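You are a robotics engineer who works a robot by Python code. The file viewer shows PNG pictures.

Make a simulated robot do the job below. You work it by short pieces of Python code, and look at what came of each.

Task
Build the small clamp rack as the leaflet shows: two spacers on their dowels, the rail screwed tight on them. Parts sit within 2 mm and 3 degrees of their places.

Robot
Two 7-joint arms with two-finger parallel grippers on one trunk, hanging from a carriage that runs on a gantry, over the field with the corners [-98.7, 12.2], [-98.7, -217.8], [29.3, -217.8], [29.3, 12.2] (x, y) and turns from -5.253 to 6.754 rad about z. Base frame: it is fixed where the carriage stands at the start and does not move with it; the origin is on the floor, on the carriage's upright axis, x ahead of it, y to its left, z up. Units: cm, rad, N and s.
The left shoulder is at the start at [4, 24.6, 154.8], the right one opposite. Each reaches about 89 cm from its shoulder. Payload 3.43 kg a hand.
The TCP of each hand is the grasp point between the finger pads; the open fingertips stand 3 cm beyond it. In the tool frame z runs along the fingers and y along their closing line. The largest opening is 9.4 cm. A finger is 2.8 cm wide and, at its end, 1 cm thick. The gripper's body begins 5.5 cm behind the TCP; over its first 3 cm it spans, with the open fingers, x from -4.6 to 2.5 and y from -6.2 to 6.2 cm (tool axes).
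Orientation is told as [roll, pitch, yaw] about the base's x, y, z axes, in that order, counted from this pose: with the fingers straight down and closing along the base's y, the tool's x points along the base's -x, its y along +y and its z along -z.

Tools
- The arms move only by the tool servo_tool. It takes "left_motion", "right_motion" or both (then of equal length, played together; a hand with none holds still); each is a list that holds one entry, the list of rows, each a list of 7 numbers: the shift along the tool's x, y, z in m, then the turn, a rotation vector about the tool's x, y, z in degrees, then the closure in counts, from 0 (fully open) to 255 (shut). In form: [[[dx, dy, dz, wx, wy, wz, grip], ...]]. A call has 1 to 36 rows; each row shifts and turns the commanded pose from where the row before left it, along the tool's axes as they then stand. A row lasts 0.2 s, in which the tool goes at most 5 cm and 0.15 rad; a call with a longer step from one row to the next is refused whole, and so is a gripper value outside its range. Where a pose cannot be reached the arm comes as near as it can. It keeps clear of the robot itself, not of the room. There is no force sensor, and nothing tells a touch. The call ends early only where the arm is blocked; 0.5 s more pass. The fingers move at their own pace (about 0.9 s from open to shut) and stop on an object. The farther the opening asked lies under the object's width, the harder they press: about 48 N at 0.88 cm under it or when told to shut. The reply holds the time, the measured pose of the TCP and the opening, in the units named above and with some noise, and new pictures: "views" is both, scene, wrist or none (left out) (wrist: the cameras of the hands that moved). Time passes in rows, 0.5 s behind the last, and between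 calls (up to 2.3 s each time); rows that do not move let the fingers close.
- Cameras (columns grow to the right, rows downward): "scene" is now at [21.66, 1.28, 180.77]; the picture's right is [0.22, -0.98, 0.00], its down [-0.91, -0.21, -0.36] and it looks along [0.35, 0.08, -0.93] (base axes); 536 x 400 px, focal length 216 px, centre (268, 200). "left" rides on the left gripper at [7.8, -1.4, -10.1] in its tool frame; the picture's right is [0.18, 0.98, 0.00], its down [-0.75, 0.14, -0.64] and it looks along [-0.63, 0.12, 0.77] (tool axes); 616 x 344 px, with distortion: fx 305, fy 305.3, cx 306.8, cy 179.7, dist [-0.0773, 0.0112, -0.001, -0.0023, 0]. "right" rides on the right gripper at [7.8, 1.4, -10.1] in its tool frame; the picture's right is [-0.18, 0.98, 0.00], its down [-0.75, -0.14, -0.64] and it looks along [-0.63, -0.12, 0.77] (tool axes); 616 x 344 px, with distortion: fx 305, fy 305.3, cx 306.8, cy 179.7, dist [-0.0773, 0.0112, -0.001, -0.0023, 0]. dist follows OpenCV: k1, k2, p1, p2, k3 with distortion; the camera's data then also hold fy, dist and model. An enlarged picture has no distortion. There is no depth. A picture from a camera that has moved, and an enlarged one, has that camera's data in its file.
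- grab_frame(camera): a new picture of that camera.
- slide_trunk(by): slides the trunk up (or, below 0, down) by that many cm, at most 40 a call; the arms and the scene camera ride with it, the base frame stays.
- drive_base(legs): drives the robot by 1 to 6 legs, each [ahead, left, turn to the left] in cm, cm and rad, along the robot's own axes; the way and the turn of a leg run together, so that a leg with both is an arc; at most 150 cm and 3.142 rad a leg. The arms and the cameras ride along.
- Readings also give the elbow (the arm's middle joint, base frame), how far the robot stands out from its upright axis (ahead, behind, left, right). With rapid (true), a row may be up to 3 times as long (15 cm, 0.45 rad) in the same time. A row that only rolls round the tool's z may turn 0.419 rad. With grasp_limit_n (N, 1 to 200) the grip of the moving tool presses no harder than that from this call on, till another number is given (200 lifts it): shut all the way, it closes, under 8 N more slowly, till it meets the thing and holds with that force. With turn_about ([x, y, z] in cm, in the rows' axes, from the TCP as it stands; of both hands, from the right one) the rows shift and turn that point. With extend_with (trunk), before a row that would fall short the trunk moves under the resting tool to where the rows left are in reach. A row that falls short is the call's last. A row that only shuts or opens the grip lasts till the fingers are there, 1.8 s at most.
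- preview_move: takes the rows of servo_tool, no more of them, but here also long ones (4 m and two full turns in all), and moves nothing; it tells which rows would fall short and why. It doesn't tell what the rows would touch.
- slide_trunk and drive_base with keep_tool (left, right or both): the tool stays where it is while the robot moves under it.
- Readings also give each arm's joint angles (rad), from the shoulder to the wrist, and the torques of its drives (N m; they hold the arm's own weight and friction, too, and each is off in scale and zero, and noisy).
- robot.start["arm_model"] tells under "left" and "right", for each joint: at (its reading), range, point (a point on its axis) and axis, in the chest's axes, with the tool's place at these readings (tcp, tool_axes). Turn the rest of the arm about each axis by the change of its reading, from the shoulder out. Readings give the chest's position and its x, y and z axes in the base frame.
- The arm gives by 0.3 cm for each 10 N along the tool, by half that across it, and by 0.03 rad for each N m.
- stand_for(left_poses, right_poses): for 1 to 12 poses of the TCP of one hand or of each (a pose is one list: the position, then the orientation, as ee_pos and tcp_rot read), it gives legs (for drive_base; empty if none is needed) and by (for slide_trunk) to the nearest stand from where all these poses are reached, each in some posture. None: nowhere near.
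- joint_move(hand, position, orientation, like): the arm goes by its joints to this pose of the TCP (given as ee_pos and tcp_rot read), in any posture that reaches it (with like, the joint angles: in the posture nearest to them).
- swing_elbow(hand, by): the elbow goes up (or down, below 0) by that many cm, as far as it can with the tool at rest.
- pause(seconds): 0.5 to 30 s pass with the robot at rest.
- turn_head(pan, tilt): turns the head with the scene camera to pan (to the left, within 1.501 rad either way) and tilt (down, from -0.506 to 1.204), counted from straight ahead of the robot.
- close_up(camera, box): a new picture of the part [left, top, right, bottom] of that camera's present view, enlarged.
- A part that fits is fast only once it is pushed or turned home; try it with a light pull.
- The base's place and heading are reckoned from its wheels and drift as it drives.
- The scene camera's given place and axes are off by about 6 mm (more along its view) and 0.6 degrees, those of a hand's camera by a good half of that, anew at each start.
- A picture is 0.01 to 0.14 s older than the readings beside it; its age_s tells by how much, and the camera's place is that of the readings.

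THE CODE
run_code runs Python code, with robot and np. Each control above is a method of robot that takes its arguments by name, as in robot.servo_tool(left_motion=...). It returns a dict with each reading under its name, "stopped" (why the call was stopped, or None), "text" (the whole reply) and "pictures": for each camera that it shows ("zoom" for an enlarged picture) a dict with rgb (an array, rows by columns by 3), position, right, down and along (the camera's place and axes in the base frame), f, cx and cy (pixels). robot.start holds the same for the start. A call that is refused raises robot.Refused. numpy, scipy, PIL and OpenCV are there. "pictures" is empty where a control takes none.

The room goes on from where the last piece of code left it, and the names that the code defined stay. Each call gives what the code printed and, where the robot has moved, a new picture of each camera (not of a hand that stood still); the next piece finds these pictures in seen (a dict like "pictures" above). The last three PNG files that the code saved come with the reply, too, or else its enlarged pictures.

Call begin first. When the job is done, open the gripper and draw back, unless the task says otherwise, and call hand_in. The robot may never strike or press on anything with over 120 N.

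Request:
begin()

```text
The code runs in /workdir/runs/start0.
clock: 0.0
left_ee_pos: [28.6, 14.51, 110.44]
left_tcp_rot: [-0.002, 0.0, 0.001]
left_grip_width: 9.38
left_joint angles: [-0.337, 0.124, -0.354, 2.222, -0.023, -1.864, 0.396]
left_joint torques: [3.33, -1.85, -0.11, 7.1, -0.01, 0.06, -0.02]
left_elbow: [-4.5, 27.53, 122.19]
right_ee_pos: [60.33, -26.73, 116.02]
right_tcp_rot: [0.0, 0.0, -0.001]
right_grip_width: 9.42
right_joint angles: [0.613, -0.042, 0.243, 1.229, -0.614, -1.873, 0.415]
right_joint torques: [27.03, 2.07, -0.61, 10.21, -0.03, 0.13, -0.09]
right_elbow: [25.93, -24.04, 128.76]
trunk travel left (down, up): [-78.1, 0.0]
robot x, y, heading: [-0.02, 0.37, 0.002]
stands out: [65.5, 11.9, 34.4, 35.0]
chest position: [-0.08, -0.15, 154.9]
chest axes: [[1.0, 0.0, 0.0], [0.0, 1.0, 0.0], [0.0, 0.0, 1.0]]
head pan, tilt: [0.223, 1.201]
at 0 s; pictures: scene, right, left
```

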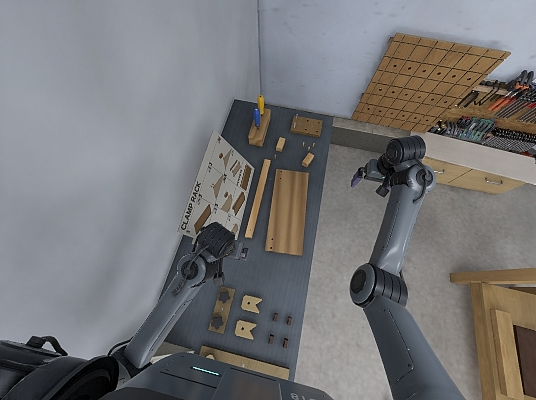

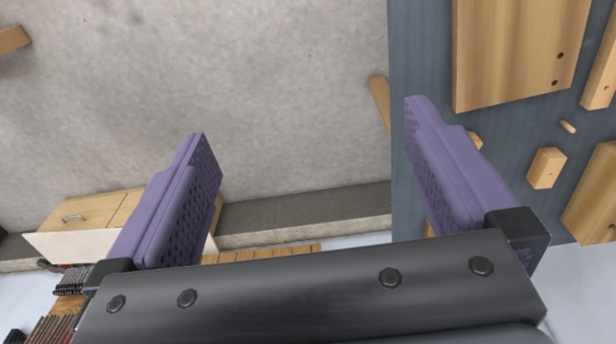

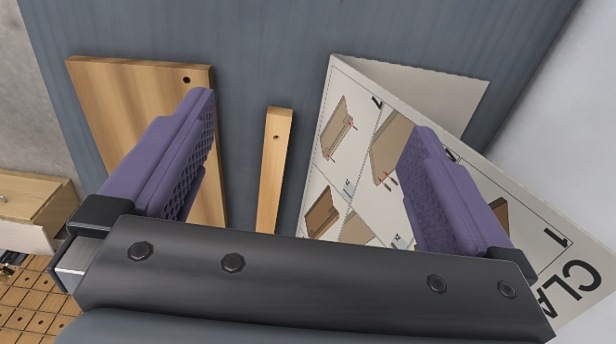

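```python
print(robot.start.keys())
print(robot.start['text'] if 'text' in robot.start else '')
print(robot.start['arm_model'])
for k,v in robot.start['pictures'].items(): print(k,{a:b for a,b in v.items() if a!='rgb'})
r=robot.close_up(camera='scene',box=[170,125,270,245])
print(r['text'])
r=robot.close_up(camera='scene',box=[230,85,340,185])
r=robot.close_up(camera='scene',box=[190,270,310,390])
```

```text
dict_keys(['stopped', 'text', 'clock', 'left_ee_pos', 'left_tcp_rot', 'left_grip_width', 'left_joint angles', 'left_joint torques', 'left_elbow', 'right_ee_pos', 'right_tcp_rot', 'right_grip_width', 'right_joint angles', 'right_joint torques', 'right_elbow', 'trunk travel left (down, up)', 'robot x, y, heading', 'stands out', 'chest position', 'chest axes', 'head pan, tilt', 'pictures', 'arm_model'])
clock: 0.0
left_ee_pos: [28.6, 14.51, 110.44]
left_tcp_rot: [-0.002, 0.0, 0.001]
left_grip_width: 9.38
left_joint angles: [-0.337, 0.124, -0.354, 2.222, -0.023, -1.864, 0.396]
left_joint torques: [3.33, -1.85, -0.11, 7.1, -0.01, 0.06, -0.02]
left_elbow: [-4.5, 27.53, 122.19]
right_ee_pos: [60.33, -26.73, 116.02]
right_tcp_rot: [0.0, 0.0, -0.001]
right_grip_width: 9.42
right_joint angles: [0.613, -0.042, 0.243, 1.229, -0.614, -1.873, 0.415]
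right_joint torques: [27.03, 2.07, -0.61, 10.21, -0.03, 0.13, -0.09]
right_elbow: [25.93, -24.04, 128.76]
trunk travel left (down, up): [-78.1, 0.0]
robot x, y, heading: [-0.02, 0.37, 0.002]
stands out: [65.5, 11.9, 34.4, 35.0]
chest position: [-0.08, -0.15, 154.9]
chest axes: [[1.0, 0.0, 0.0], [0.0, 1.0, 0.0], [0.0, 0.0, 1.0]]
head pan, tilt: [0.223, 1.201]
{'left': {'at': [-0.33755, 0.12305, -0.35483, 2.2218, -0.02251, -1.86349, 0.39619], 'range': [[-1.15192, 2.96706], [-0.40143, 2.56563], [-2.56563, 2.56563], [0.03491, 2.51327], [-1.46608, 1.46608], [-2.00713, 2.00713], [-3.00197, 3.00197]], 'point': [[4.0, 17.32, 0.0], [4.0, 24.62, 0.0], [0.66, 25.87, -9.52], [-4.41, 27.7, -32.82], [21.66, 17.48, -27.65], [28.56, 14.59, -25.39], [28.56, 14.59, -30.89]], 'axis': [[0.0, -1.0, 0.0], [0.9436, 0.0, -0.3311], [0.3286, -0.1228, 0.9364], [-0.366, -0.9306, 0.0064], [-0.2662, 0.1113, 0.9575], [-0.3859, -0.9225, 0.0], [-0.0001, 0.0, 1.0]], 'slides': [False, False, False, False, False, False, False], 'tcp': [28.57, 14.59, -44.39], 'tool_axes': [[-1.0, 0.0001, -0.0001], [0.0001, 1.0, 0.0], [0.0001, 0.0, -1.0]]}, 'right': {'at': [0.61209, -0.04136, 0.2433, 1.22819, -0.61436, -1.87221, 0.41504], 'range': [[-1.15192, 2.96706], [-0.40143, 2.56563], [-2.56563, 2.56563], [0.03491, 2.51327], [-1.46608, 1.46608], [-2.00713, 2.00713], [-3.00197, 3.00197]], 'point': [[4.0, -17.32, 0.0], [4.0, -24.62, 0.0], [9.83, -24.2, -8.31], [25.95, -23.97, -25.99], [53.59, -29.62, -22.1], [60.42, -26.61, -19.78], [60.42, -26.61, -25.28]], 'axis': [[0.0, -1.0, 0.0], [-0.8185, 0.0, -0.5745], [0.5741, 0.0413, -0.8178], [-0.1742, -0.9697, -0.1712], [0.2718, 0.1198, -0.9549], [0.4032, -0.9151, 0.0], [0.0001, 0.0001, -1.0]], 'slides': [False, False, False, False, False, False, False], 'tcp': [60.42, -26.61,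 -38.78], 'tool_axes': [[-1.0, 0.0001, -0.0001], [0.0001, 1.0, 0.0001], [0.0001, 0.0001, -1.0]]}}
scene {'position': array([ 21.66,   1.28, 180.77]), 'right': array([ 0.221 , -0.9753,  0.    ]), 'down': array([-0.909 , -0.206 , -0.3624]), 'along': array([ 0.3534,  0.0801, -0.932 ]), 'f': 215.7, 'cx': 268.0, 'cy': 200.0, 'age_s': 0.048}
right {'position': array([ 52.7 , -25.09, 126.16]), 'right': array([1.841e-01, 9.829e-01, 5.000e-04]), 'down': array([ 0.7539, -0.1415,  0.6416]), 'along': array([ 0.6306, -0.1177, -0.7671]), 'f': 305.0, 'cx': 306.8, 'cy': 179.7, 'fy': 305.3, 'dist': array([-0.0773,  0.0112, -0.001 , -0.0023,  0.    ]), 'model': 'radial', 'age_s': 0.043}
left {'position': array([ 20.96,  13.15, 120.6 ]), 'right': array([-1.854e-01,  9.826e-01,  2.000e-04]), 'down': array([0.754 , 0.1421, 0.6414]), 'along': array([ 0.6302,  0.1191, -0.7673]), 'f': 305.0, 'cx': 306.8, 'cy': 179.7, 'fy': 305.3, 'dist': array([-0.0773,  0.0112, -0.001 , -0.0023,  0.    ]), 'model': 'radial', 'age_s': 0.033}
3.33 times; it has an f, cx and cy of its own
at 0 s; pictures: 002_zoom.png, 003_zoom.png, 004_zoom.png
```

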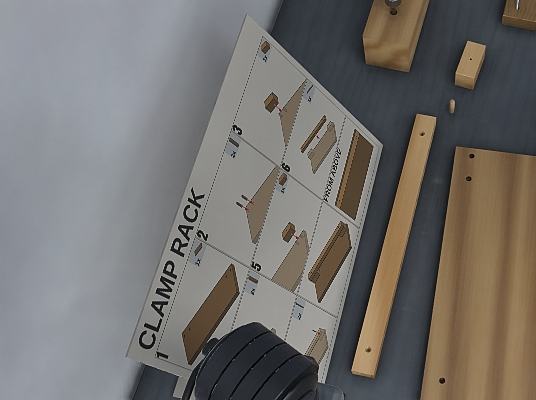

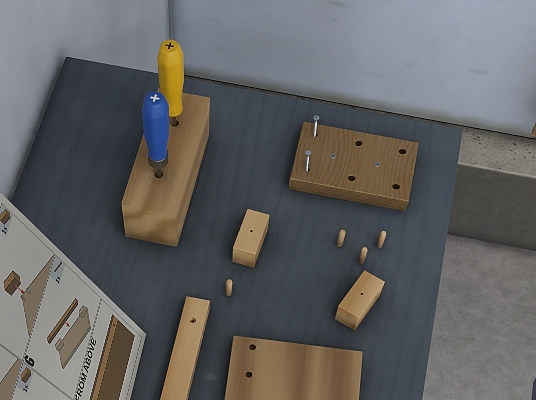

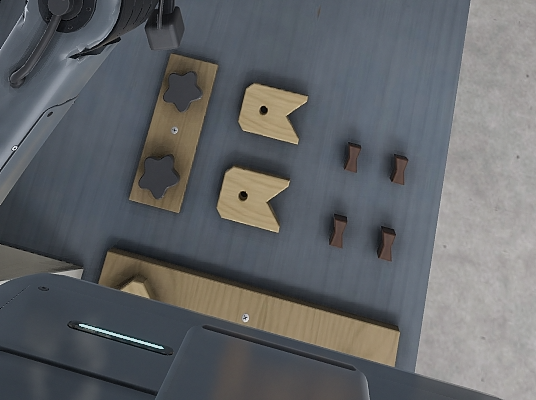

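```python
import numpy as np, cv2
from scipy.spatial.transform import Rotation as Ro
from PIL import Image
np.set_printoptions(precision=3,suppress=True,linewidth=150)
R0=np.diag([-1.,1,-1])
def rpy2R(r): return Ro.from_euler('xyz',r).as_matrix()@R0
def R2rpy(R): return Ro.from_matrix(R@R0.T).as_euler('xyz')
def ray(pic,u,v):
    if 'dist' in pic and pic.get('dist') is not None:
        K=np.array([[pic['f'],0,pic['cx']],[0,pic.get('fy',pic['f']),pic['cy']],[0,0,1]])
        p=cv2.undistortPoints(np.array([[[u,v]]],float),K,np.array(pic['dist'],float))[0,0]
    else: p=np.array([(u-pic['cx'])/pic['f'],(v-pic['cy'])/pic.get('fy',pic['f'])])
    d=p[0]*np.array(pic['right'])+p[1]*np.array(pic['down'])+np.array(pic['along'])
    return np.array(pic['position'],float),d/np.linalg.norm(d)
def hit(pic,u,v,z):
    o,d=ray(pic,u,v); return o+d*(z-o[2])/d[2]
def proj(pic,P):
    P=np.atleast_2d(np.array(P,float))-np.array(pic['position'])
    x=P@np.array(pic['right'])/(P@np.array(pic['along'])); y=P@np.array(pic['down'])/(P@np.array(pic['along']))
    if pic.get('dist') is not None:
        k1,k2,p1,p2,k3=pic['dist']; r2=x*x+y*y; s=1+k1*r2+k2*r2**2+k3*r2**3
        x,y=x*s+2*p1*x*y+p2*(r2+2*x*x), y*s+p1*(r2+2*y*y)+2*p2*x*y
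    return np.stack([x*pic['f']+pic['cx'],y*pic.get('fy',pic['f'])+pic['cy']],-1).squeeze()
def tri(obs):
    A=np.zeros((3,3));b=np.zeros(3);rs=[ray(*o) for o in obs]
    for o,d in rs:
        M=np.eye(3)-np.outer(d,d);A+=M;b+=M@o
    P=np.linalg.solve(A,b)
    return P,[float(np.linalg.norm(np.cross(P-o,d))) for o,d in rs]
S=robot.start['pictures']
# board corners, spacer
print(tri([(S['scene'],269.5,251),(S['left'],187,79)]))
print(tri([(S['scene'],248.5,236.5),(S['left'],276,137)]))
z=robot.close_up(camera='left',box=[290,40,610,344])
print({a:b for a,b in z['pictures']['zoom'].items() if a!='rgb'})
z=robot.close_up(camera='scene',box=[195,125,262,185])
z=robot.close_up(camera='scene',box=[185,165,252,225])
```

```text
(array([34.073,  3.576, 91.688]), [0.21004681333881686, 0.21004681333881786])
(array([37.259, 12.99 , 94.785]), [0.1664198131790567, 0.16641981317904694])
{'position': array([ 20.96,  13.15, 120.6 ]), 'right': array([-0.185,  0.983,  0.   ]), 'down': array([0.754, 0.142, 0.641]), 'along': array([ 0.63 ,  0.119, -0.767]), 'f': 314.0, 'cx': 247.1, 'cy': 157.9, 'age_s': 0.033}
at 0 s; pictures: 005_zoom.png, 006_zoom.png, 007_zoom.png
```

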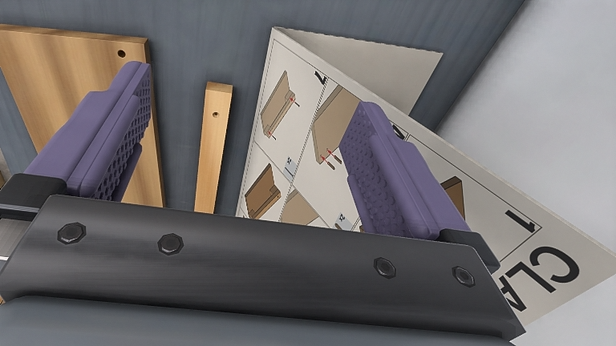

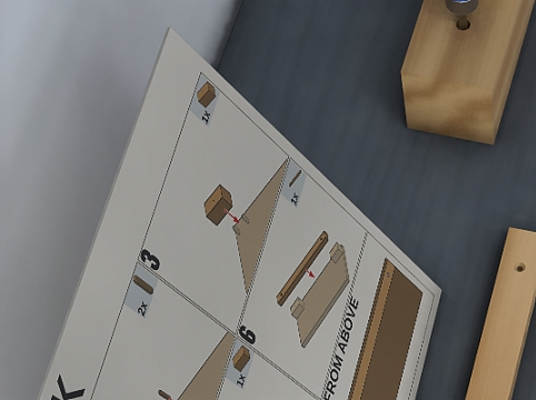

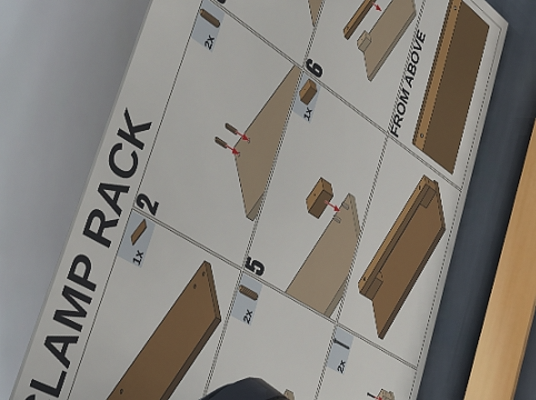

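```python
ST={'r':robot.start}
GR={'left':0,'right':0}
def upd(r):
    ST['r']=r
    if r.get('stopped'): print('STOPPED:',r['stopped'])
    return r
def pose(h):
    r=ST['r']; return np.array(r[h+'_ee_pos'],float),rpy2R(r[h+'_tcp_rot'])
def rows_between(p0,Ra,p1,Rb,g,step=4.0,ang=0.13,nmin=1):
    rv=Ro.from_matrix(Ra.T@Rb).as_rotvec()
    n=max(nmin,int(np.ceil(np.linalg.norm(p1-p0)/step)),int(np.ceil(np.linalg.norm(rv)/ang)))
    rows=[];R=Ra
    for i in range(n):
        d=R.T@((p1-p0)/n)/100
        rows.append([*map(float,d),*map(float,np.degrees(rv/n)),int(g)])
        R=R@Ro.from_rotvec(rv/n).as_matrix()
    return rows
def send(h,rows,views='none',**kw):
    r=None
    for i in range(0,len(rows),36):
        last=i+36>=len(rows)
        k=dict(kw); k[h+'_motion']=[rows[i:i+36]]
        if last and views!='none': k['views']=views
        r=upd(robot.servo_tool(**k))
        if r.get('stopped'): break
    GR[h]=rows[-1][6]
    return r
def move(h,p=None,R=None,g=None,step=4.0,ang=0.13,views='none',**kw):
    p0,Ra=pose(h)
    p=p0 if p is None else np.array(p,float)
    if R is None: R=Ra
    elif np.array(R).shape==(3,): R=rpy2R(R)
    g=GR[h] if g is None else g
    return send(h,rows_between(p0,Ra,p,R,g,step,ang),views,**kw)
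def st(h=None):
    r=ST['r']
    for k in ([h] if h else ['left','right']):
        print(k,r[k+'_ee_pos'],r[k+'_tcp_rot'],'w',r[k+'_grip_width'],'q',r[k+'_joint angles'],'tq',r[k+'_joint torques'],'el',r[k+'_elbow'])
    print('t',r['clock'],'base',r['robot x, y, heading'],'chest',r['chest position'])
r=move('left',[18,14,120],[0,0,0])
print(r['text'])
z=robot.close_up(camera='scene',box=[170,125,270,245])
z=robot.close_up(camera='scene',box=[175,190,242,250])
```

```text
clock: 1.1
left_ee_pos: [21.37, 14.14, 116.91]
left_tcp_rot: [-0.002, -0.001, 0.001]
left_grip_width: 9.38
left_joint angles: [-0.469, 0.227, -0.457, 2.513, -0.051, -1.995, 0.553]
left_joint torques: [0.19, -1.45, -0.04, 6.55, 0.08, -0.01, -0.06]
left_elbow: [-8.37, 30.88, 123.73]
left hand out of reach, approached as far as the arm can: row 3 (row 3: joint 4, 6 at its end (1 is at the shoulder); short by 1.1 cm and 0.0 rad)
right_ee_pos: [60.34, -26.73, 116.02]
right_tcp_rot: [0.0, 0.0, -0.001]
right_grip_width: 9.42
right_joint angles: [0.613, -0.042, 0.244, 1.229, -0.614, -1.873, 0.415]
right_joint torques: [26.37, 1.62, -0.13, 9.78, 0.01, 0.15, -0.12]
right_elbow: [25.93, -24.04, 128.76]
left joints allow a turn about the tool's z of: [0.0, -2.443]
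trunk travel left (down, up): [-78.1, 0.0]
robot x, y, heading: [-0.02, 0.37, 0.002]
stands out: [65.5, 16.6, 38.3, 35.0]
chest position: [-0.08, -0.15, 154.9]
chest axes: [[1.0, 0.0, 0.0], [0.0, 1.0, 0.0], [0.0, 0.0, 1.0]]
head pan, tilt: [0.223, 1.201]
at 1 s; pictures: scene, left, 009_zoom.png, 010_zoom.png
```

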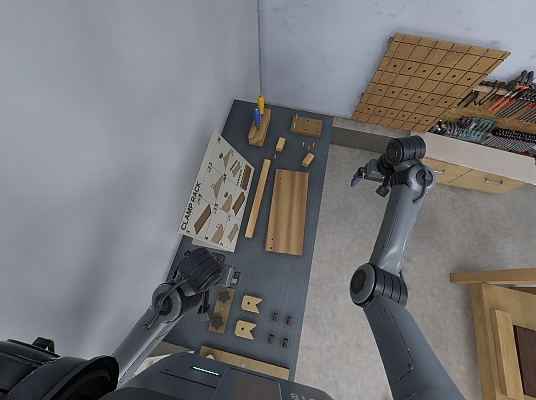

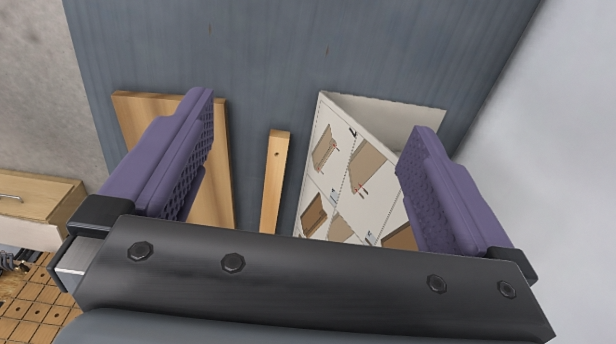

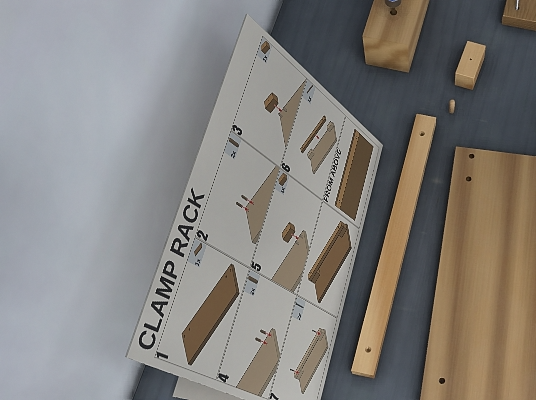

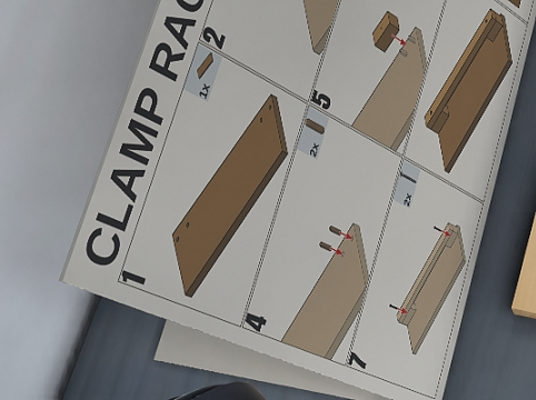

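```python
def zoom(cam,box):
    return robot.close_up(camera=cam,box=[int(b) for b in box])['pictures']['zoom']
sc=robot.grab_frame(camera='scene')['pictures']['scene']
def mosaic(cam_pic,cam,boxes,P00,ex,ey,W,H,res):
    xs,ys=np.meshgrid(np.arange(W),np.arange(H))
    P=P00+xs[...,None]*res*ex+ys[...,None]*res*ey
    out=np.zeros((H,W,3),np.uint8);best=np.full((H,W),-1e9)
    for b in boxes:
        z=zoom(cam,b) if not isinstance(b,dict) else b
        uv=proj(z,P.reshape(-1,3)).reshape(H,W,2).astype(np.float32)
        im=cv2.remap(z['rgb'],uv[...,0],uv[...,1],cv2.INTER_CUBIC)
        h,w=z['rgb'].shape[:2]
        m=np.minimum(np.minimum(uv[...,0],w-1-uv[...,0]),np.minimum(uv[...,1],h-1-uv[...,1]))
        k=(m>best)&(m>0);out[k]=im[k];best[k]=m[k]
    return out
z=zoom('scene',[170,125,270,245])
# corners in that zoom
for uv in [(381,146),(322,400)]: print(hit(z,*uv,90))
zs=[zoom('scene',b) for b in [[175,125,264,191],[175,160,264,226],[170,190,259,256]]]
src=[]
A=hit(zs[2],*proj(zs[2],hit(sc,232.5,251,90)),90);B=hit(z,381,146,90)
print(A,B)
cs=np.array([[178,232],[214,129],[254,168.5],[233,252]],np.float32)
Hm=cv2.getPerspectiveTransform(np.array([[0,0],[1400,0],[1400,1100],[0,1100]],np.float32),cs)
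xs,ys=np.meshgrid(np.arange(1400),np.arange(1100))
uv=cv2.perspectiveTransform(np.stack([xs,ys],-1).astype(np.float32),Hm)
out=np.zeros((1100,1400,3),np.uint8);best=np.full((1100,1400),-1e9)
for zz in zs:
    u=(uv[...,0]-sc['cx'])/sc['f']*zz['f']+zz['cx'];v=(uv[...,1]-sc['cy'])/sc['f']*zz['f']+zz['cy']
    im=cv2.remap(zz['rgb'],u.astype(np.float32),v.astype(np.float32),cv2.INTER_CUBIC)
    m=np.minimum(np.minimum(u,535-u),np.minimum(v,399-v));k=(m>best)&(m>0);out[k]=im[k];best[k]=m[k]
Image.fromarray(out).save('leaf.png')
```

```text
[70.205 19.199 90.   ]
[33.48  17.576 90.   ]
[30.763 18.399 90.   ] [70.205 19.199 90.   ]
at 1 s; pictures: leaf.png
```

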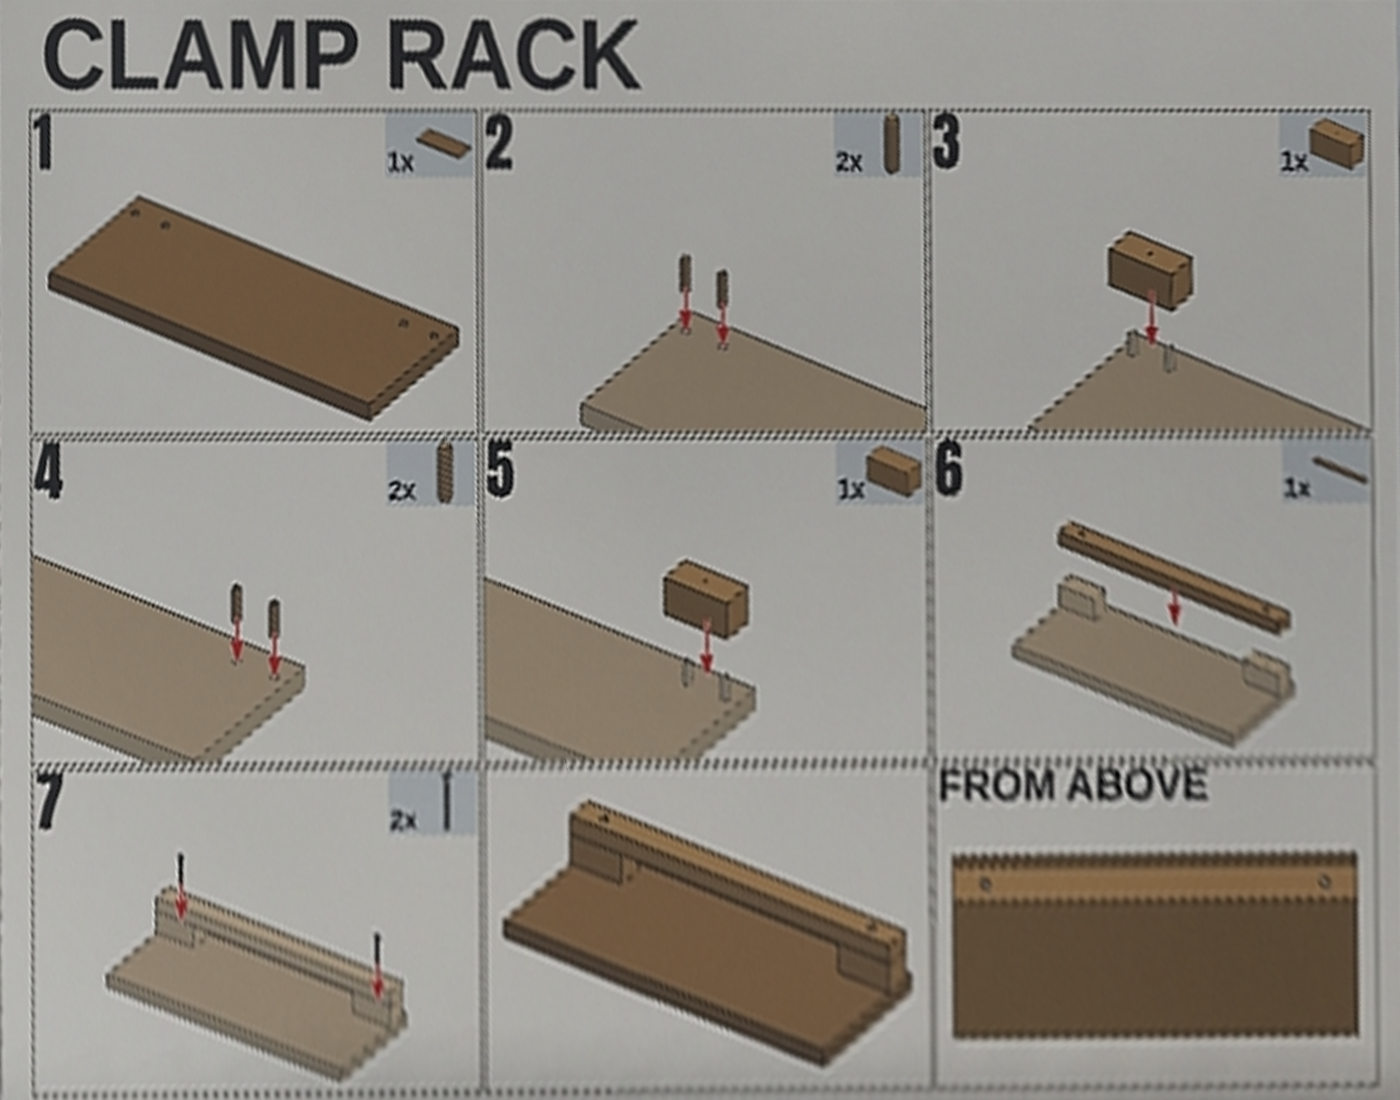

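```python
z1=zoom('scene',[270,105,359,171]); z2=zoom('scene',[222,88,311,154]); z3=zoom('scene',[232,200,321,266])
```

```text
at 1 s; pictures: 017_zoom.png, 018_zoom.png, 019_zoom.png
```

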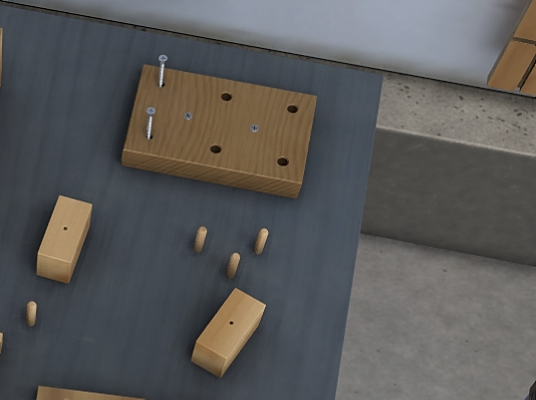

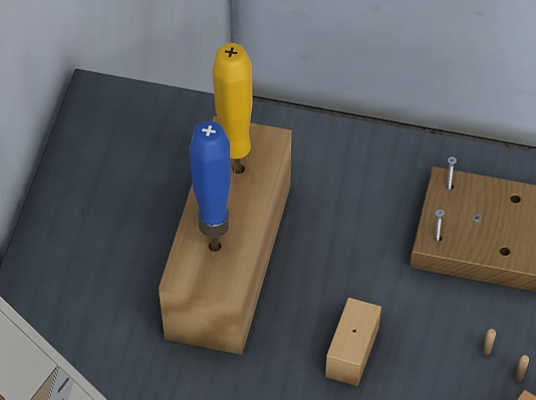

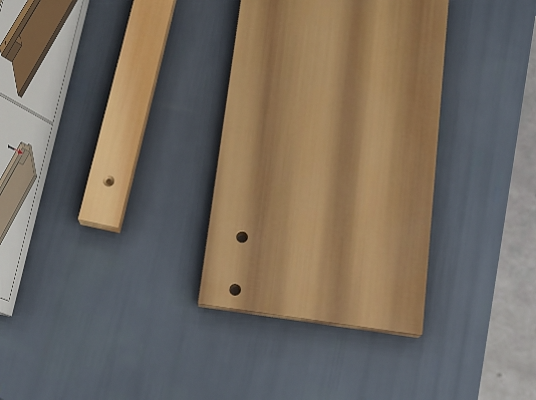

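```python
zl=zoom('left',[80,60,330,200])
zr=zoom('right',[440,20,616,250])
for n,z,uv,h in [('dowA',z1,(31,323),90),('dowB',z1,(199,250),90),('dowC',z1,(232,275),90),('dowD',z1,(260,251),90),('sp1',z1,(65,228),93.5),('sp2',z1,(231,323),93.5),
  ('scr1',z1,(149,139),92),('scr2',z1,(161,86),92),('blue',z2,(214,246),96),('yel',z2,(238,169),96),('h1',z3,(235,289),91.8),('h2',z3,(241.5,237),91.8),('railh',z3,(108,181),91.8),('bc1',z3,(198,304),91.8),('bc2',z3,(422,334),91.8)]:
    print(n,hit(z,*uv,h))
```

```text
dowA [78.08  10.495 90.   ]
dowB [88.033 -1.632 90.   ]
dowC [86.218 -4.681 90.   ]
dowD [89.054 -6.584 90.   ]
sp1 [85.17   9.328 93.5  ]
sp2 [79.348 -5.057 93.5  ]
scr1 [96.62   4.359 92.   ]
scr2 [102.374   4.348  92.   ]
blue [88.816 21.69  96.   ]
yel [96.854 21.622 96.   ]
h1 [35.303  3.11  91.8  ]
h2 [38.844  3.437 91.8  ]
railh [40.609 13.354 91.8  ]
bc1 [33.777  5.326 91.8  ]
bc2 [35.164 -9.718 91.8  ]
at 1 s; pictures: 020_zoom.png, 021_zoom.png
```

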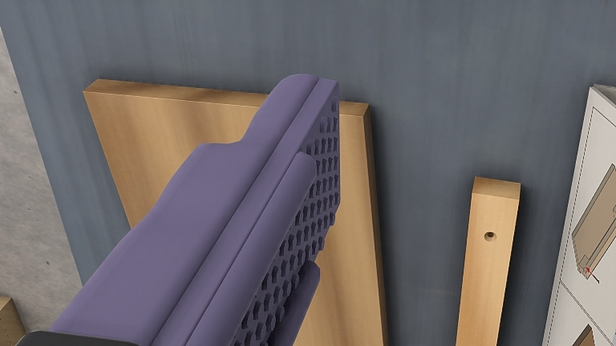

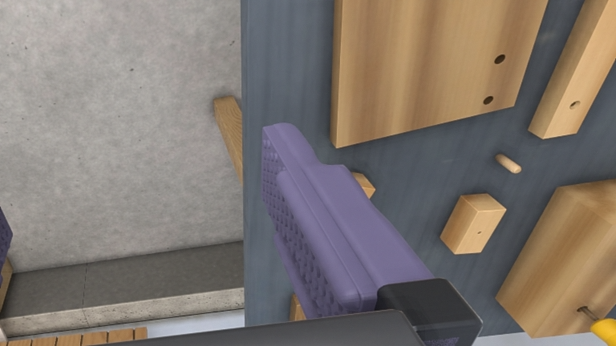

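```python
for n,uv,h in [('farleft',(235,99),90),('farright',(334,117),90),('nearleft',(167,290),90),('nearright',(295,378),90),('leaftopnear',(178,232),115),('leaftopfar',(214,129),115),('floorwall',(340,143),0)]:
    print(n,hit(sc,*uv,h))
L0=robot.start['pictures']['left']; L1=seen['left']
print(tri([(sc,178,232),(L0,615,247)]))
print(tri([(sc,233,252),(L0,332,55),(L1,320,91)]))
print(tri([(sc,192,244),(L0,489,82),(L1,446,110)]))
AM=robot.start['arm_model']
def fk_chest(h,q,allj=False):
    m=AM[h];R=np.eye(3);t=np.zeros(3);pts=[];axs=[]
    for i in range(7):
        a=np.array(m['axis'][i],float);a/=np.linalg.norm(a);p=np.array(m['point'][i],float)
        pts.append(R@p+t);axs.append(R@a)
        Ri=Ro.from_rotvec(a*(q[i]-m['at'][i])).as_matrix()
        t=R@(p-Ri@p)+t;R=R@Ri
    P=R@np.array(m['tcp'])+t;Rt=R@np.array(m['tool_axes']).T
    return (P,Rt,np.array(pts),np.array(axs)) if allj else (P,Rt)
r=ST['r']
for h in ['left','right']:
    P,R=fk_chest(h,r[h+'_joint angles']);print(P+np.array(r['chest position']),R2rpy(R),r[h+'_ee_pos'])
    print(fk_chest(h,np.zeros(7),True)[2], fk_chest(h,np.zeros(7),True)[3])
r=upd(robot.turn_head(pan=1.2,tilt=0.6))
```

```text
farleft [110.395  40.07   90.   ]
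farright [109.939 -14.646  90.   ]
nearleft [10.82  39.058 90.   ]
nearright [ -5.552 -14.35   90.   ]
leaftopnear [ 30.089  31.736 115.   ]
leaftopfar [ 69.996  33.009 115.   ]
floorwall [165.928 -40.012   0.   ]
(array([ 30.806,  33.701, 110.559]), [0.17272515029103155, 0.17272515029103055])
(array([30.592, 17.99 , 87.532]), [0.5435343674422497, 0.26733047656444486, 0.3117340800932755])
(array([30.186, 37.069, 86.248]), [0.09628057733099255, 0.042913606664189585, 0.09408360441012256])
[ 21.222  14.035 116.968] [ 0.001 -0.002  0.   ] [21.37, 14.14, 116.91]
[[  4.     17.32    0.   ]
 [  4.     24.62    0.   ]
 [  4.001  24.622 -10.166]
 [  7.13   24.62  -33.876]
 [  4.004  24.62  -62.179]
 [  4.01   24.618 -69.993]
 [  4.011  24.619 -75.493]] [[ 0. -1.  0.]
 [ 1.  0.  0.]
 [-0. -0.  1.]
 [-0. -1. -0.]
 [ 1. -0.  0.]
 [ 0. -1. -0.]
 [-0. -0.  1.]]
[ 60.37  -26.749 116.195] [ 0.001 -0.001 -0.001] [60.34, -26.73, 116.02]
[[  4.    -17.32    0.   ]
 [  4.    -24.62    0.   ]
 [  3.997 -24.62  -10.16 ]
 [  7.123 -24.618 -33.881]
 [  3.997 -24.619 -62.188]
 [  3.994 -24.619 -70.004]
 [  3.992 -24.62  -75.504]] [[ 0. -1.  0.]
 [-1.  0.  0.]
 [-0. -0. -1.]
 [-0. -1.  0.]
 [-1.  0.  0.]
 [-0. -1.  0.]
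 [-0. -0. -1.]]
at 3 s; pictures: scene
```

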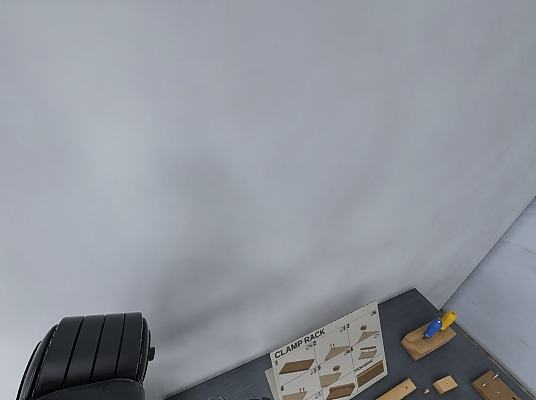

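```python
r=upd(robot.turn_head(pan=-1.3,tilt=0.9)); Image.fromarray(r['pictures']['scene']['rgb']).save('a.png'); sR=r['pictures']['scene']
r=upd(robot.turn_head(pan=0,tilt=0.6)); Image.fromarray(r['pictures']['scene']['rgb']).save('b.png'); sF=r['pictures']['scene']
print(sR['position'],sF['position'])
r=upd(robot.turn_head(pan=0.2,tilt=1.2))
```

```text
[ 18.12  -7.63 182.85] [ 25.32  -0.   185.45]
at 9 s; pictures: scene, a.png, b.png
```

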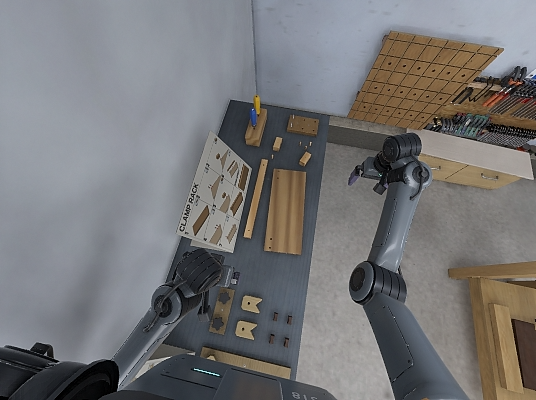

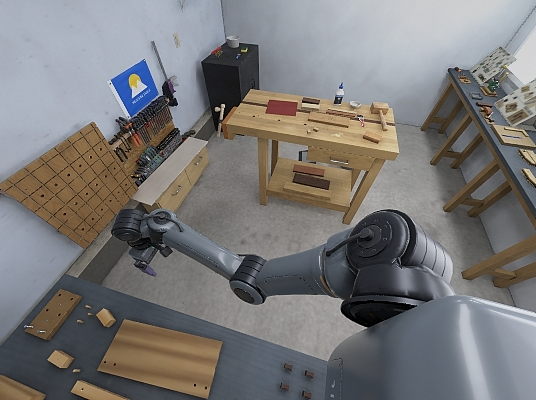

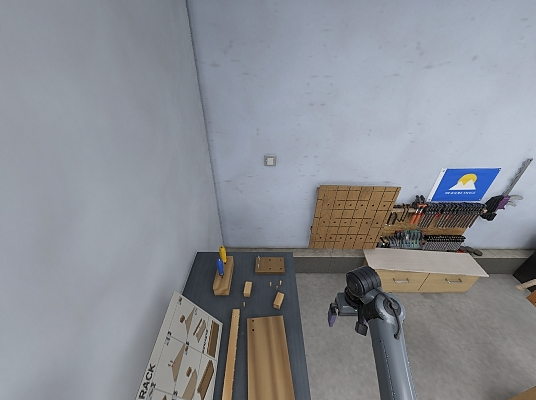

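```python
r=move('right',[36,-25,122],[0,0,0]); st()
r=move('left',[27,16,122],[0,0,0]); st('left')
r=upd(robot.drive_base(legs=[[28.5,-17,0],[0,0,1.45]])); print(r['text'])
r=upd(robot.turn_head(pan=-1.2,tilt=1.2))
```

```text
left [21.41, 14.16, 116.9] [-0.002, 0.0, 0.001] w 9.38 q [-0.468, 0.225, -0.456, 2.512, -0.049, -1.997, 0.55] tq [0.04, -0.98, -0.29, 6.87, 0.02, 0.1, -0.01] el [-8.72, 31.05, 123.82]
right [60.12, -26.54, 116.08] [0.0, 0.0, -0.001] w 9.42 q [0.602, -0.047, 0.248, 1.248, -0.616, -1.883, 0.414] tq [26.81, 1.02, -0.07, 10.34, 0.05, 0.16, -0.23] el [25.44, -23.5, 128.45]
t 9.1 base [-0.02, 0.37, 0.002] chest [-0.09, -0.15, 154.9]
left [22.08, 14.45, 117.35] [0.002, -0.007, -0.001] w 9.38 q [-0.436, 0.237, -0.464, 2.51, -0.009, -2.011, 0.525] tq [0.13, -0.37, -0.16, 7.11, -0.09, 0.17, 0.01] el [-7.21, 31.3, 123.68]
t 9.8 base [-0.02, 0.37, 0.002] chest [-0.09, -0.14, 154.91]
STOPPED: stopped in leg 2: the robot was blocked (the scanner: something stands in an arm's way); the commanded pose is now the measured one
clock: 19.7
left_ee_pos: [18.18, 7.75, 117.18]
left_tcp_rot: [0.003, -0.007, 1.377]
left_grip_width: 9.38
left_joint angles: [-0.436, 0.237, -0.464, 2.51, -0.009, -2.009, 0.525]
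left_joint torques: [0.56, -0.7, 0.02, 6.84, 0.01, 0.08, -0.01]
left_elbow: [-4.18, -18.32, 123.55]
right_ee_pos: [65.58, 37.31, 116.1]
right_tcp_rot: [-0.001, -0.003, 1.381]
right_grip_width: 9.42
right_joint angles: [0.602, -0.047, 0.248, 1.248, -0.616, -1.881, 0.414]
right_joint torques: [27.16, 0.65, -0.03, 10.49, 0.01, 0.11, -0.12]
right_elbow: [56.18, 4.22, 128.44]
trunk travel left (down, up): [-78.1, 0.0]
robot x, y, heading: [27.83, -16.55, 1.381]
stands out: [65.2, 15.7, 38.6, 35.0]
chest position: [28.1, -16.58, 154.83]
chest axes: [[0.1896, 0.9819, 0.0], [-0.9819, 0.1896, 0.0], [0.0, 0.0001, 1.0]]
head pan, tilt: [0.201, 1.201]
stopped in leg 2: the robot was blocked (the scanner: something stands in an arm's way); the commanded pose is now the measured one
at 22 s; pictures: scene, right, left
```

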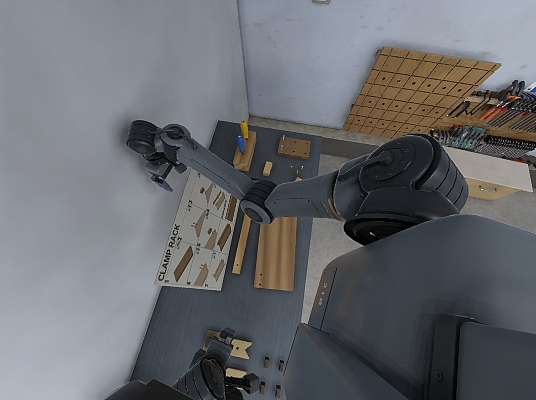

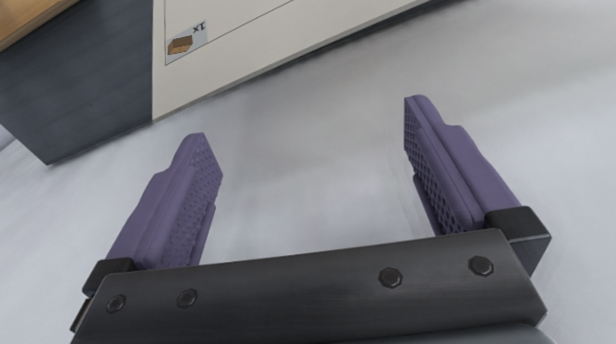

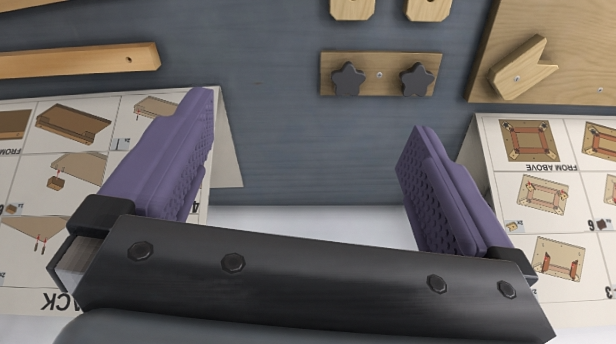

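```python
class Short(Exception): pass
def send(h,rows,views='none',strict=True,**kw):
    r=None
    for i in range(0,len(rows),36):
        last=i+36>=len(rows)
        k=dict(kw); k[h+'_motion']=[rows[i:i+36]]
        if last and views!='none': k['views']=views
        r=upd(robot.servo_tool(**k)); GR[h]=rows[min(i+35,len(rows)-1)][6]
        bad=[l for l in r['text'].split('\n') if 'out of reach' in l or 'short' in l or 'blocked' in l]
        if bad or r.get('stopped'):
            print('!!',bad,r.get('stopped'))
            if strict: raise Short(r['text'])
            break
    return r
def prev(h,p,R=None):
    p0,Ra=pose(h)
    if R is None: R=Ra
    elif np.array(R).shape==(3,): R=rpy2R(R)
    rows=rows_between(p0,Ra,np.array(p,float),R,GR[h])
    r=robot.preview_move(**{h+'_motion':[rows[:36]]}); print(r['text']); return r
r=prev('right',[62,12,117])
r=prev('right',[62,12,122])
print(r.keys())
z=zoom('scene',[140,110,340,300])
```

```text
right hand would fall short: row 1, 2, 3, 4, 5, 6, 7 (row 1: the arm would meet the robot's body; short by 3.7 cm and 0.0 rad; another posture of the arm reaches the last pose; with extend_with the robot looks for a place from which the rows are in reach)
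right hand would fall short: row 1, 2, 3, 4, 5, 6, 7 (row 1: the arm would meet the robot's body; short by 3.8 cm and 0.0 rad; another posture of the arm reaches the last pose; with extend_with the robot looks for a place from which the rows are in reach)
dict_keys(['stopped', 'text', 'right hand would fall short', 'pictures'])
at 22 s; pictures: scene, 035_zoom.png
```

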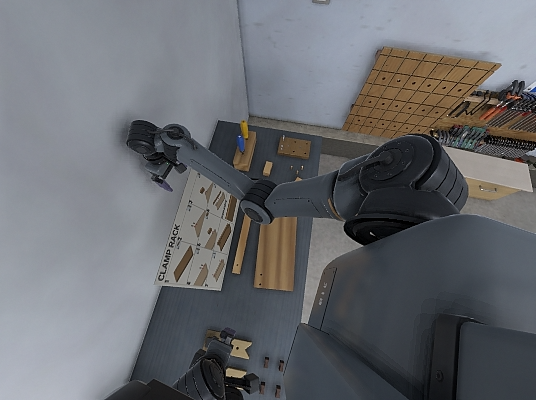

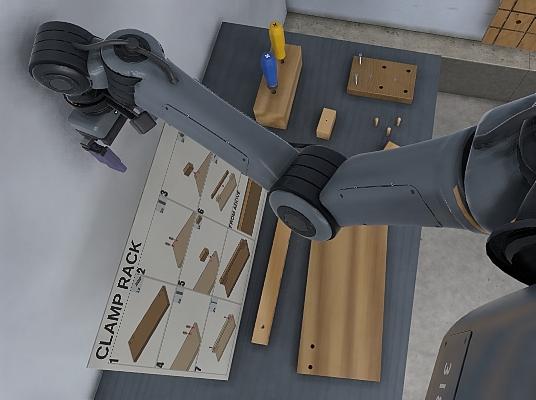

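```python
r=upd(robot.drive_base(legs=[[-22,0,0]])); st()
r=upd(robot.swing_elbow(hand='right',by=4)); print(r['text'])
```

```text
left [14.16, -13.63, 117.27] [0.003, -0.008, 1.373] w 9.38 q [-0.436, 0.237, -0.464, 2.51, -0.009, -2.009, 0.525] tq [0.79, -1.28, -0.06, 6.75, 0.04, 0.02, -0.04] el [-8.15, -39.42, 123.41]
right [61.67, 15.7, 116.08] [0.0, 0.001, 1.376] w 9.42 q [0.602, -0.047, 0.248, 1.246, -0.616, -1.881, 0.414] tq [27.26, 1.29, -0.81, 10.15, 0.05, 0.02, -0.1] el [51.93, -17.48, 128.39]
t 23.5 base [24.23, -38.24, 1.375] chest [24.04, -38.15, 154.69]
clock: 24.7
left_ee_pos: [14.17, -13.66, 117.28]
left_tcp_rot: [0.003, -0.008, 1.375]
left_grip_width: 9.38
left_joint angles: [-0.436, 0.237, -0.464, 2.51, -0.01, -2.011, 0.525]
left_joint torques: [0.33, -0.96, 0.04, 6.59, 0.01, 0.06, -0.04]
left_elbow: [-8.07, -39.5, 123.51]
right_ee_pos: [61.68, 15.68, 116.11]
right_tcp_rot: [-0.001, -0.004, 1.375]
right_grip_width: 9.42
right_joint angles: [0.761, -0.094, 0.529, 1.009, -1.356, -1.998, 0.99]
right_joint torques: [28.43, 0.62, -1.4, 8.46, 0.0, -0.02, -0.2]
right_elbow: [52.3, -13.81, 132.41]
trunk travel left (down, up): [-78.1, 0.0]
robot x, y, heading: [23.86, -37.93, 1.375]
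stands out: [65.5, 15.6, 38.6, 38.9]
chest position: [24.03, -38.19, 154.67]
chest axes: [[0.1944, 0.9809, 0.0003], [-0.9809, 0.1944, -0.0001], [-0.0001, -0.0003, 1.0]]
head pan, tilt: [-1.199, 1.201]
at 25 s; pictures: scene, right, left
```

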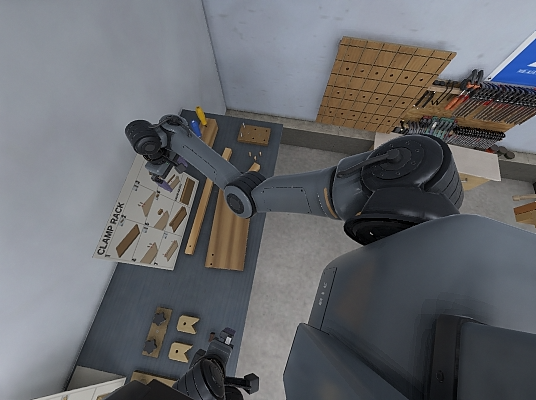

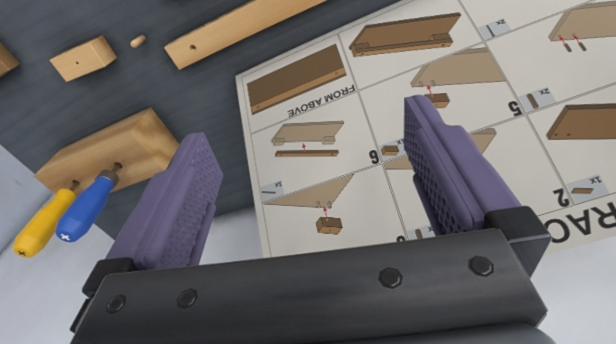

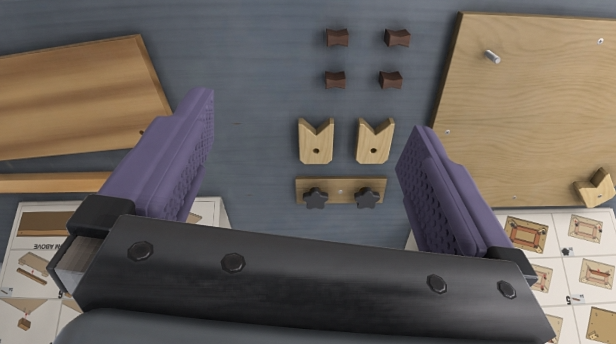

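```python
from scipy.optimize import least_squares
def chest(r=None):
    r=r or ST['r']; return np.array(r['chest position'],float),np.array(r['chest axes'],float).T
def ik(h,p,R,ch=None,q0=None,j2=None,w=0.3):
    c,C=ch or chest()
    pc=C.T@(np.array(p)-c);Rc=C.T@R
    lo,hi=np.array(AM[h]['range']).T
    q0=np.array(q0 if q0 is not None else [0.2,0.4,0,1.5,0,-1.5,0.])
    def f(q):
        P,Rt=fk_chest(h,q)
        e=[*(P-pc),*(30*Ro.from_matrix(Rt@Rc.T).as_rotvec())]
        if j2 is not None: e.append(w*(q[1]-j2))
        else: e+=list(0.01*(q-q0))
        return e
    s=least_squares(f,np.clip(q0,lo+1e-3,hi-1e-3),bounds=(lo,hi))
    return s.x,np.linalg.norm(s.fun[:6])
def Rz(a): return Ro.from_euler('z',a).as_matrix()
T={'near':(37,3,91),'far':(73,6,91),'dow':(90,-2,90),'screw':(105,4.5,95),'blue':(91,22,104),'blueup':(91,22,118),'yel':(99.5,22,104),'yelup':(99.5,22,118),'drvnear':(37,3,116),'drvfar':(73,6,116)}
for ch in [(np.array([29,-20,154.8]),Rz(1.37)),(np.array([29,-25,154.8]),Rz(1.0)),(np.array([29,-15,154.8]),Rz(0.8)),(np.array([29,-25,154.8]),Rz(1.37))]:
    print(ch[0],np.arctan2(ch[1][1,0],ch[1][0,0]))
    for n,p in T.items():
        q,e=ik('right',p,rpy2R([0,0,0.3]),ch,j2=0.35)
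        print('  ',n,q.round(2),round(e,2))
```

```text
[ 29.  -20.  154.8] 1.37
   near [ 0.18  0.3  -1.07  1.51 -0.9  -1.19  3.  ] 0.0
   far [-0.12  0.35  0.14  1.38 -0.97 -1.13  1.89] 0.0
   dow [-0.06  0.35  0.65  1.09 -0.81 -1.13  1.17] 0.0
   screw [ 0.58  0.59  0.76  0.28  0.09 -1.08  0.06] 0.0
   blue [ 0.52  0.35  0.45  0.87 -0.58 -1.48  1.09] 0.0
   blueup [ 0.53  0.35  0.24  1.26  0.52 -1.91  0.18] 0.0
   yel [ 0.9   0.49  0.39  0.21  0.06 -1.2   0.39] 0.0
   yelup [ 0.7   0.43  0.45  0.95  0.01 -1.75  0.45] 0.0
   drvnear [-0.16  0.17 -0.8   2.27  0.   -2.01  1.88] 0.95
   drvfar [-0.12 -0.05  0.41  2.16  0.   -2.01  0.65] 1.17
[ 29.  -25.  154.8] 1.0
   near [ 0.31 -0.03 -1.12  1.14 -0.81 -1.19  2.58] 0.0
   far [ 0.84  0.33 -1.42  0.78 -0.98 -0.39  2.55] 0.0
   dow [ 0.63  0.35 -0.3   0.41 -0.72 -0.85  1.33] 0.0
   screw [ 0.88  0.28  0.23  0.18 -0.   -0.99  0.34] 6.61
   blue [ 1.04  0.03  0.02  0.18 -0.   -1.14  0.67] 5.03
   blueup [ 1.23  0.03  0.01  0.18 -0.   -1.39  0.67] 0.9
   yel [ 1.05  0.11  0.06  0.18 -0.   -1.09  0.57] 9.14
   yelup [ 1.23  0.12  0.04  0.18 -0.   -1.33  0.57] 5.17
   drvnear [ 0.06 -0.09 -0.94  1.92  0.   -2.01  1.64] 0.75
   drvfar [ 0.29  0.08 -0.24  1.72  0.33 -2.01  0.61] 0.0
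[ 29.  -15.  154.8] 0.7999999999999999
   near [ 0.08  0.1  -1.18  1.42 -0.48 -1.33  2.14] 0.0
   far [ 0.62  0.35 -1.06  0.98 -1.02 -0.72  2.26] 0.0
   dow [ 0.6   0.35 -0.44  0.54 -0.82 -0.82  1.37] 0.0
   screw [ 0.89  0.2   0.16  0.18 -0.   -1.    0.25] 5.75
   blue [ 1.02 -0.08 -0.05  0.18 -0.   -1.16  0.59] 2.6
   blueup [ 1.2   0.01 -0.14  0.24 -0.75 -1.38  1.29] 0.0
   yel [ 1.05  0.    0.    0.18 -0.   -1.11  0.5 ] 7.08
   yelup [ 1.23  0.    0.    0.18 -0.   -1.36  0.5 ] 3.04
   drvnear [-0.03  0.07 -1.14  2.12  0.   -2.01  1.64] 1.18
   drvfar [ 0.15 -0.03 -0.18  1.86  0.   -2.01  0.68] 0.5
[ 29.  -25.  154.8] 1.37
   near [ 0.27  0.23 -1.04  1.37 -0.96 -1.14  3.  ] 0.0
   far [ 0.03  0.35  0.06  1.24 -0.94 -1.14  1.88] 0.0
   dow [ 0.06  0.35  0.58  1.   -0.69 -1.16  1.1 ] 0.0
   screw [ 0.68  0.6   0.61  0.18  0.   -1.03  0.24] 1.65
   blue [ 0.71  0.35  0.31  0.61 -0.24 -1.38  0.85] 0.0
   blueup [ 0.79  0.34  0.06  0.88  0.98 -1.81 -0.19] 0.0
   yel [ 0.95  0.47  0.31  0.18 -0.   -1.16  0.51] 2.74
   yelup [ 1.07  0.43  0.28  0.38  0.64 -1.48 -0.07] 0.0
   drvnear [-0.08  0.08 -0.73  2.15  0.   -2.01  1.8 ] 1.18
   drvfar [-0.    0.    0.34  2.04  0.   -2.01  0.73] 1.09
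at 25 s; pictures: none, as the robot has not moved
```

```python
r=upd(robot.drive_base(legs=[[-17,0,0]])); st('right')
p,R=pose('right')
tgt=p+np.array([3,-8,-2.])
for j2 in [0.2,0.35,0.5]:
    print(ik('right',tgt,R,j2=j2))
q,e=ik('right',tgt,R,j2=0.3)
r=upd(robot.joint_move(hand='right',position=list(map(float,tgt)),orientation=list(map(float,R2rpy(R))),like=list(map(float,q)))); print(r['text'])
```

```text
right [58.38, -0.94, 116.07] [0.0, 0.001, 1.375] w 9.42 q [0.761, -0.094, 0.527, 1.007, -1.351, -1.998, 0.986] tq [29.55, 1.52, -0.62, 8.98, 0.16, 0.11, -0.17] el [48.81, -30.18, 132.01]
t 26.4 base [21.01, -54.56, 1.376] chest [20.67, -54.67, 154.83]
(array([ 0.372,  0.2  , -0.168,  1.526,  0.703, -1.957, -0.578]), np.float64(9.441469380175078e-11))
(array([ 0.42 ,  0.267, -0.302,  1.477,  0.982, -2.007, -0.755]), np.float64(0.00027136022546842437))
(array([ 0.42 ,  0.267, -0.302,  1.477,  0.982, -2.007, -0.755]), np.float64(0.0007616021611212801))
Traceback (most recent call last):
  File "code13", line 7, in <module>
    r=upd(robot.joint_move(hand='right',position=list(map(float,tgt)),orientation=list(map(float,R2rpy(R))),like=list(map(float,q)))); print(r['text'])
          ~~~~~~~~~~~~~~~~^^^^^^^^^^^^^^^^^^^^^^^^^^^^^^^^^^^^^^^^^^^^^^^^^^^^^^^^^^^^^^^^^^^^^^^^^^^^^^^^^^^^^^^^^^^^^^^^^^^^^^^^^^
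Refused: it found no way there; nothing moved
at 26 s; pictures: scene, right, left
```

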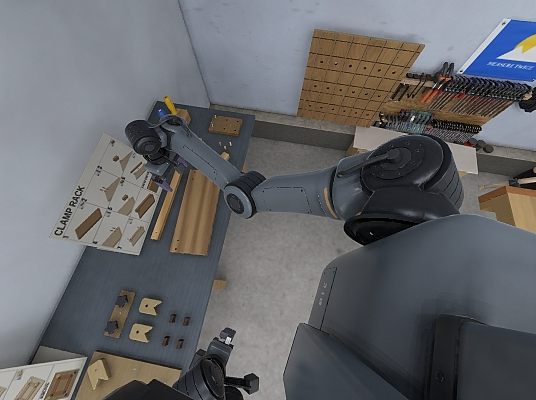

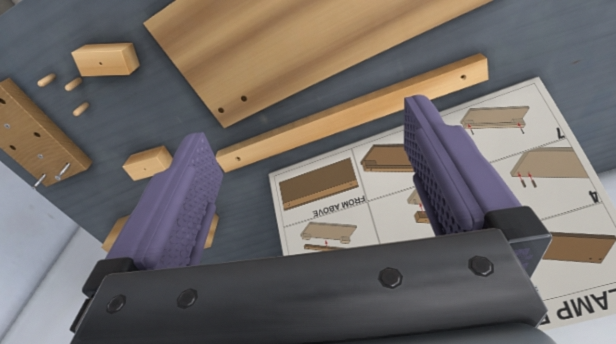

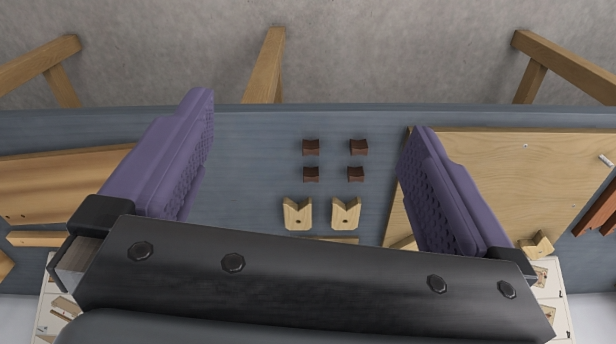

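```python
r=upd(robot.swing_elbow(hand='right',by=-6)); st('right'); print([l for l in r['text'].split('\n') if 'elbow' in l])
p,R=pose('right')
prev('right',p+np.array([12,-8,-2.]))
prev('right',p+np.array([0,-15,-5.]))
```

```text
right [58.41, -1.05, 116.13] [0.0, 0.003, 1.375] w 9.42 q [0.644, -0.066, 0.337, 1.19, -0.859, -1.904, 0.595] tq [27.05, 0.45, -0.59, 9.76, -0.05, 0.23, -0.11] el [48.82, -33.23, 129.27]
t 27.4 base [20.31, -55.04, 1.373] chest [20.67, -54.74, 154.83]
['left_elbow: [-11.44, -56.09, 123.47]', 'right_elbow: [48.82, -33.23, 129.27]']
right hand would fall short: row 1, 2, 3, 4 (row 1: the arm would meet the robot's body; short by 0.9 cm and 0.0 rad; another posture of the arm reaches the last pose; with extend_with the robot looks for a place from which the rows are in reach)
right hand would fall short: row 1, 2, 3, 4 (row 1: the arm would meet the robot's body; short by 1.8 cm and 0.0 rad; another posture of the arm reaches the last pose; with extend_with the robot looks for a place from which the rows are in reach)
at 27 s; pictures: scene
```

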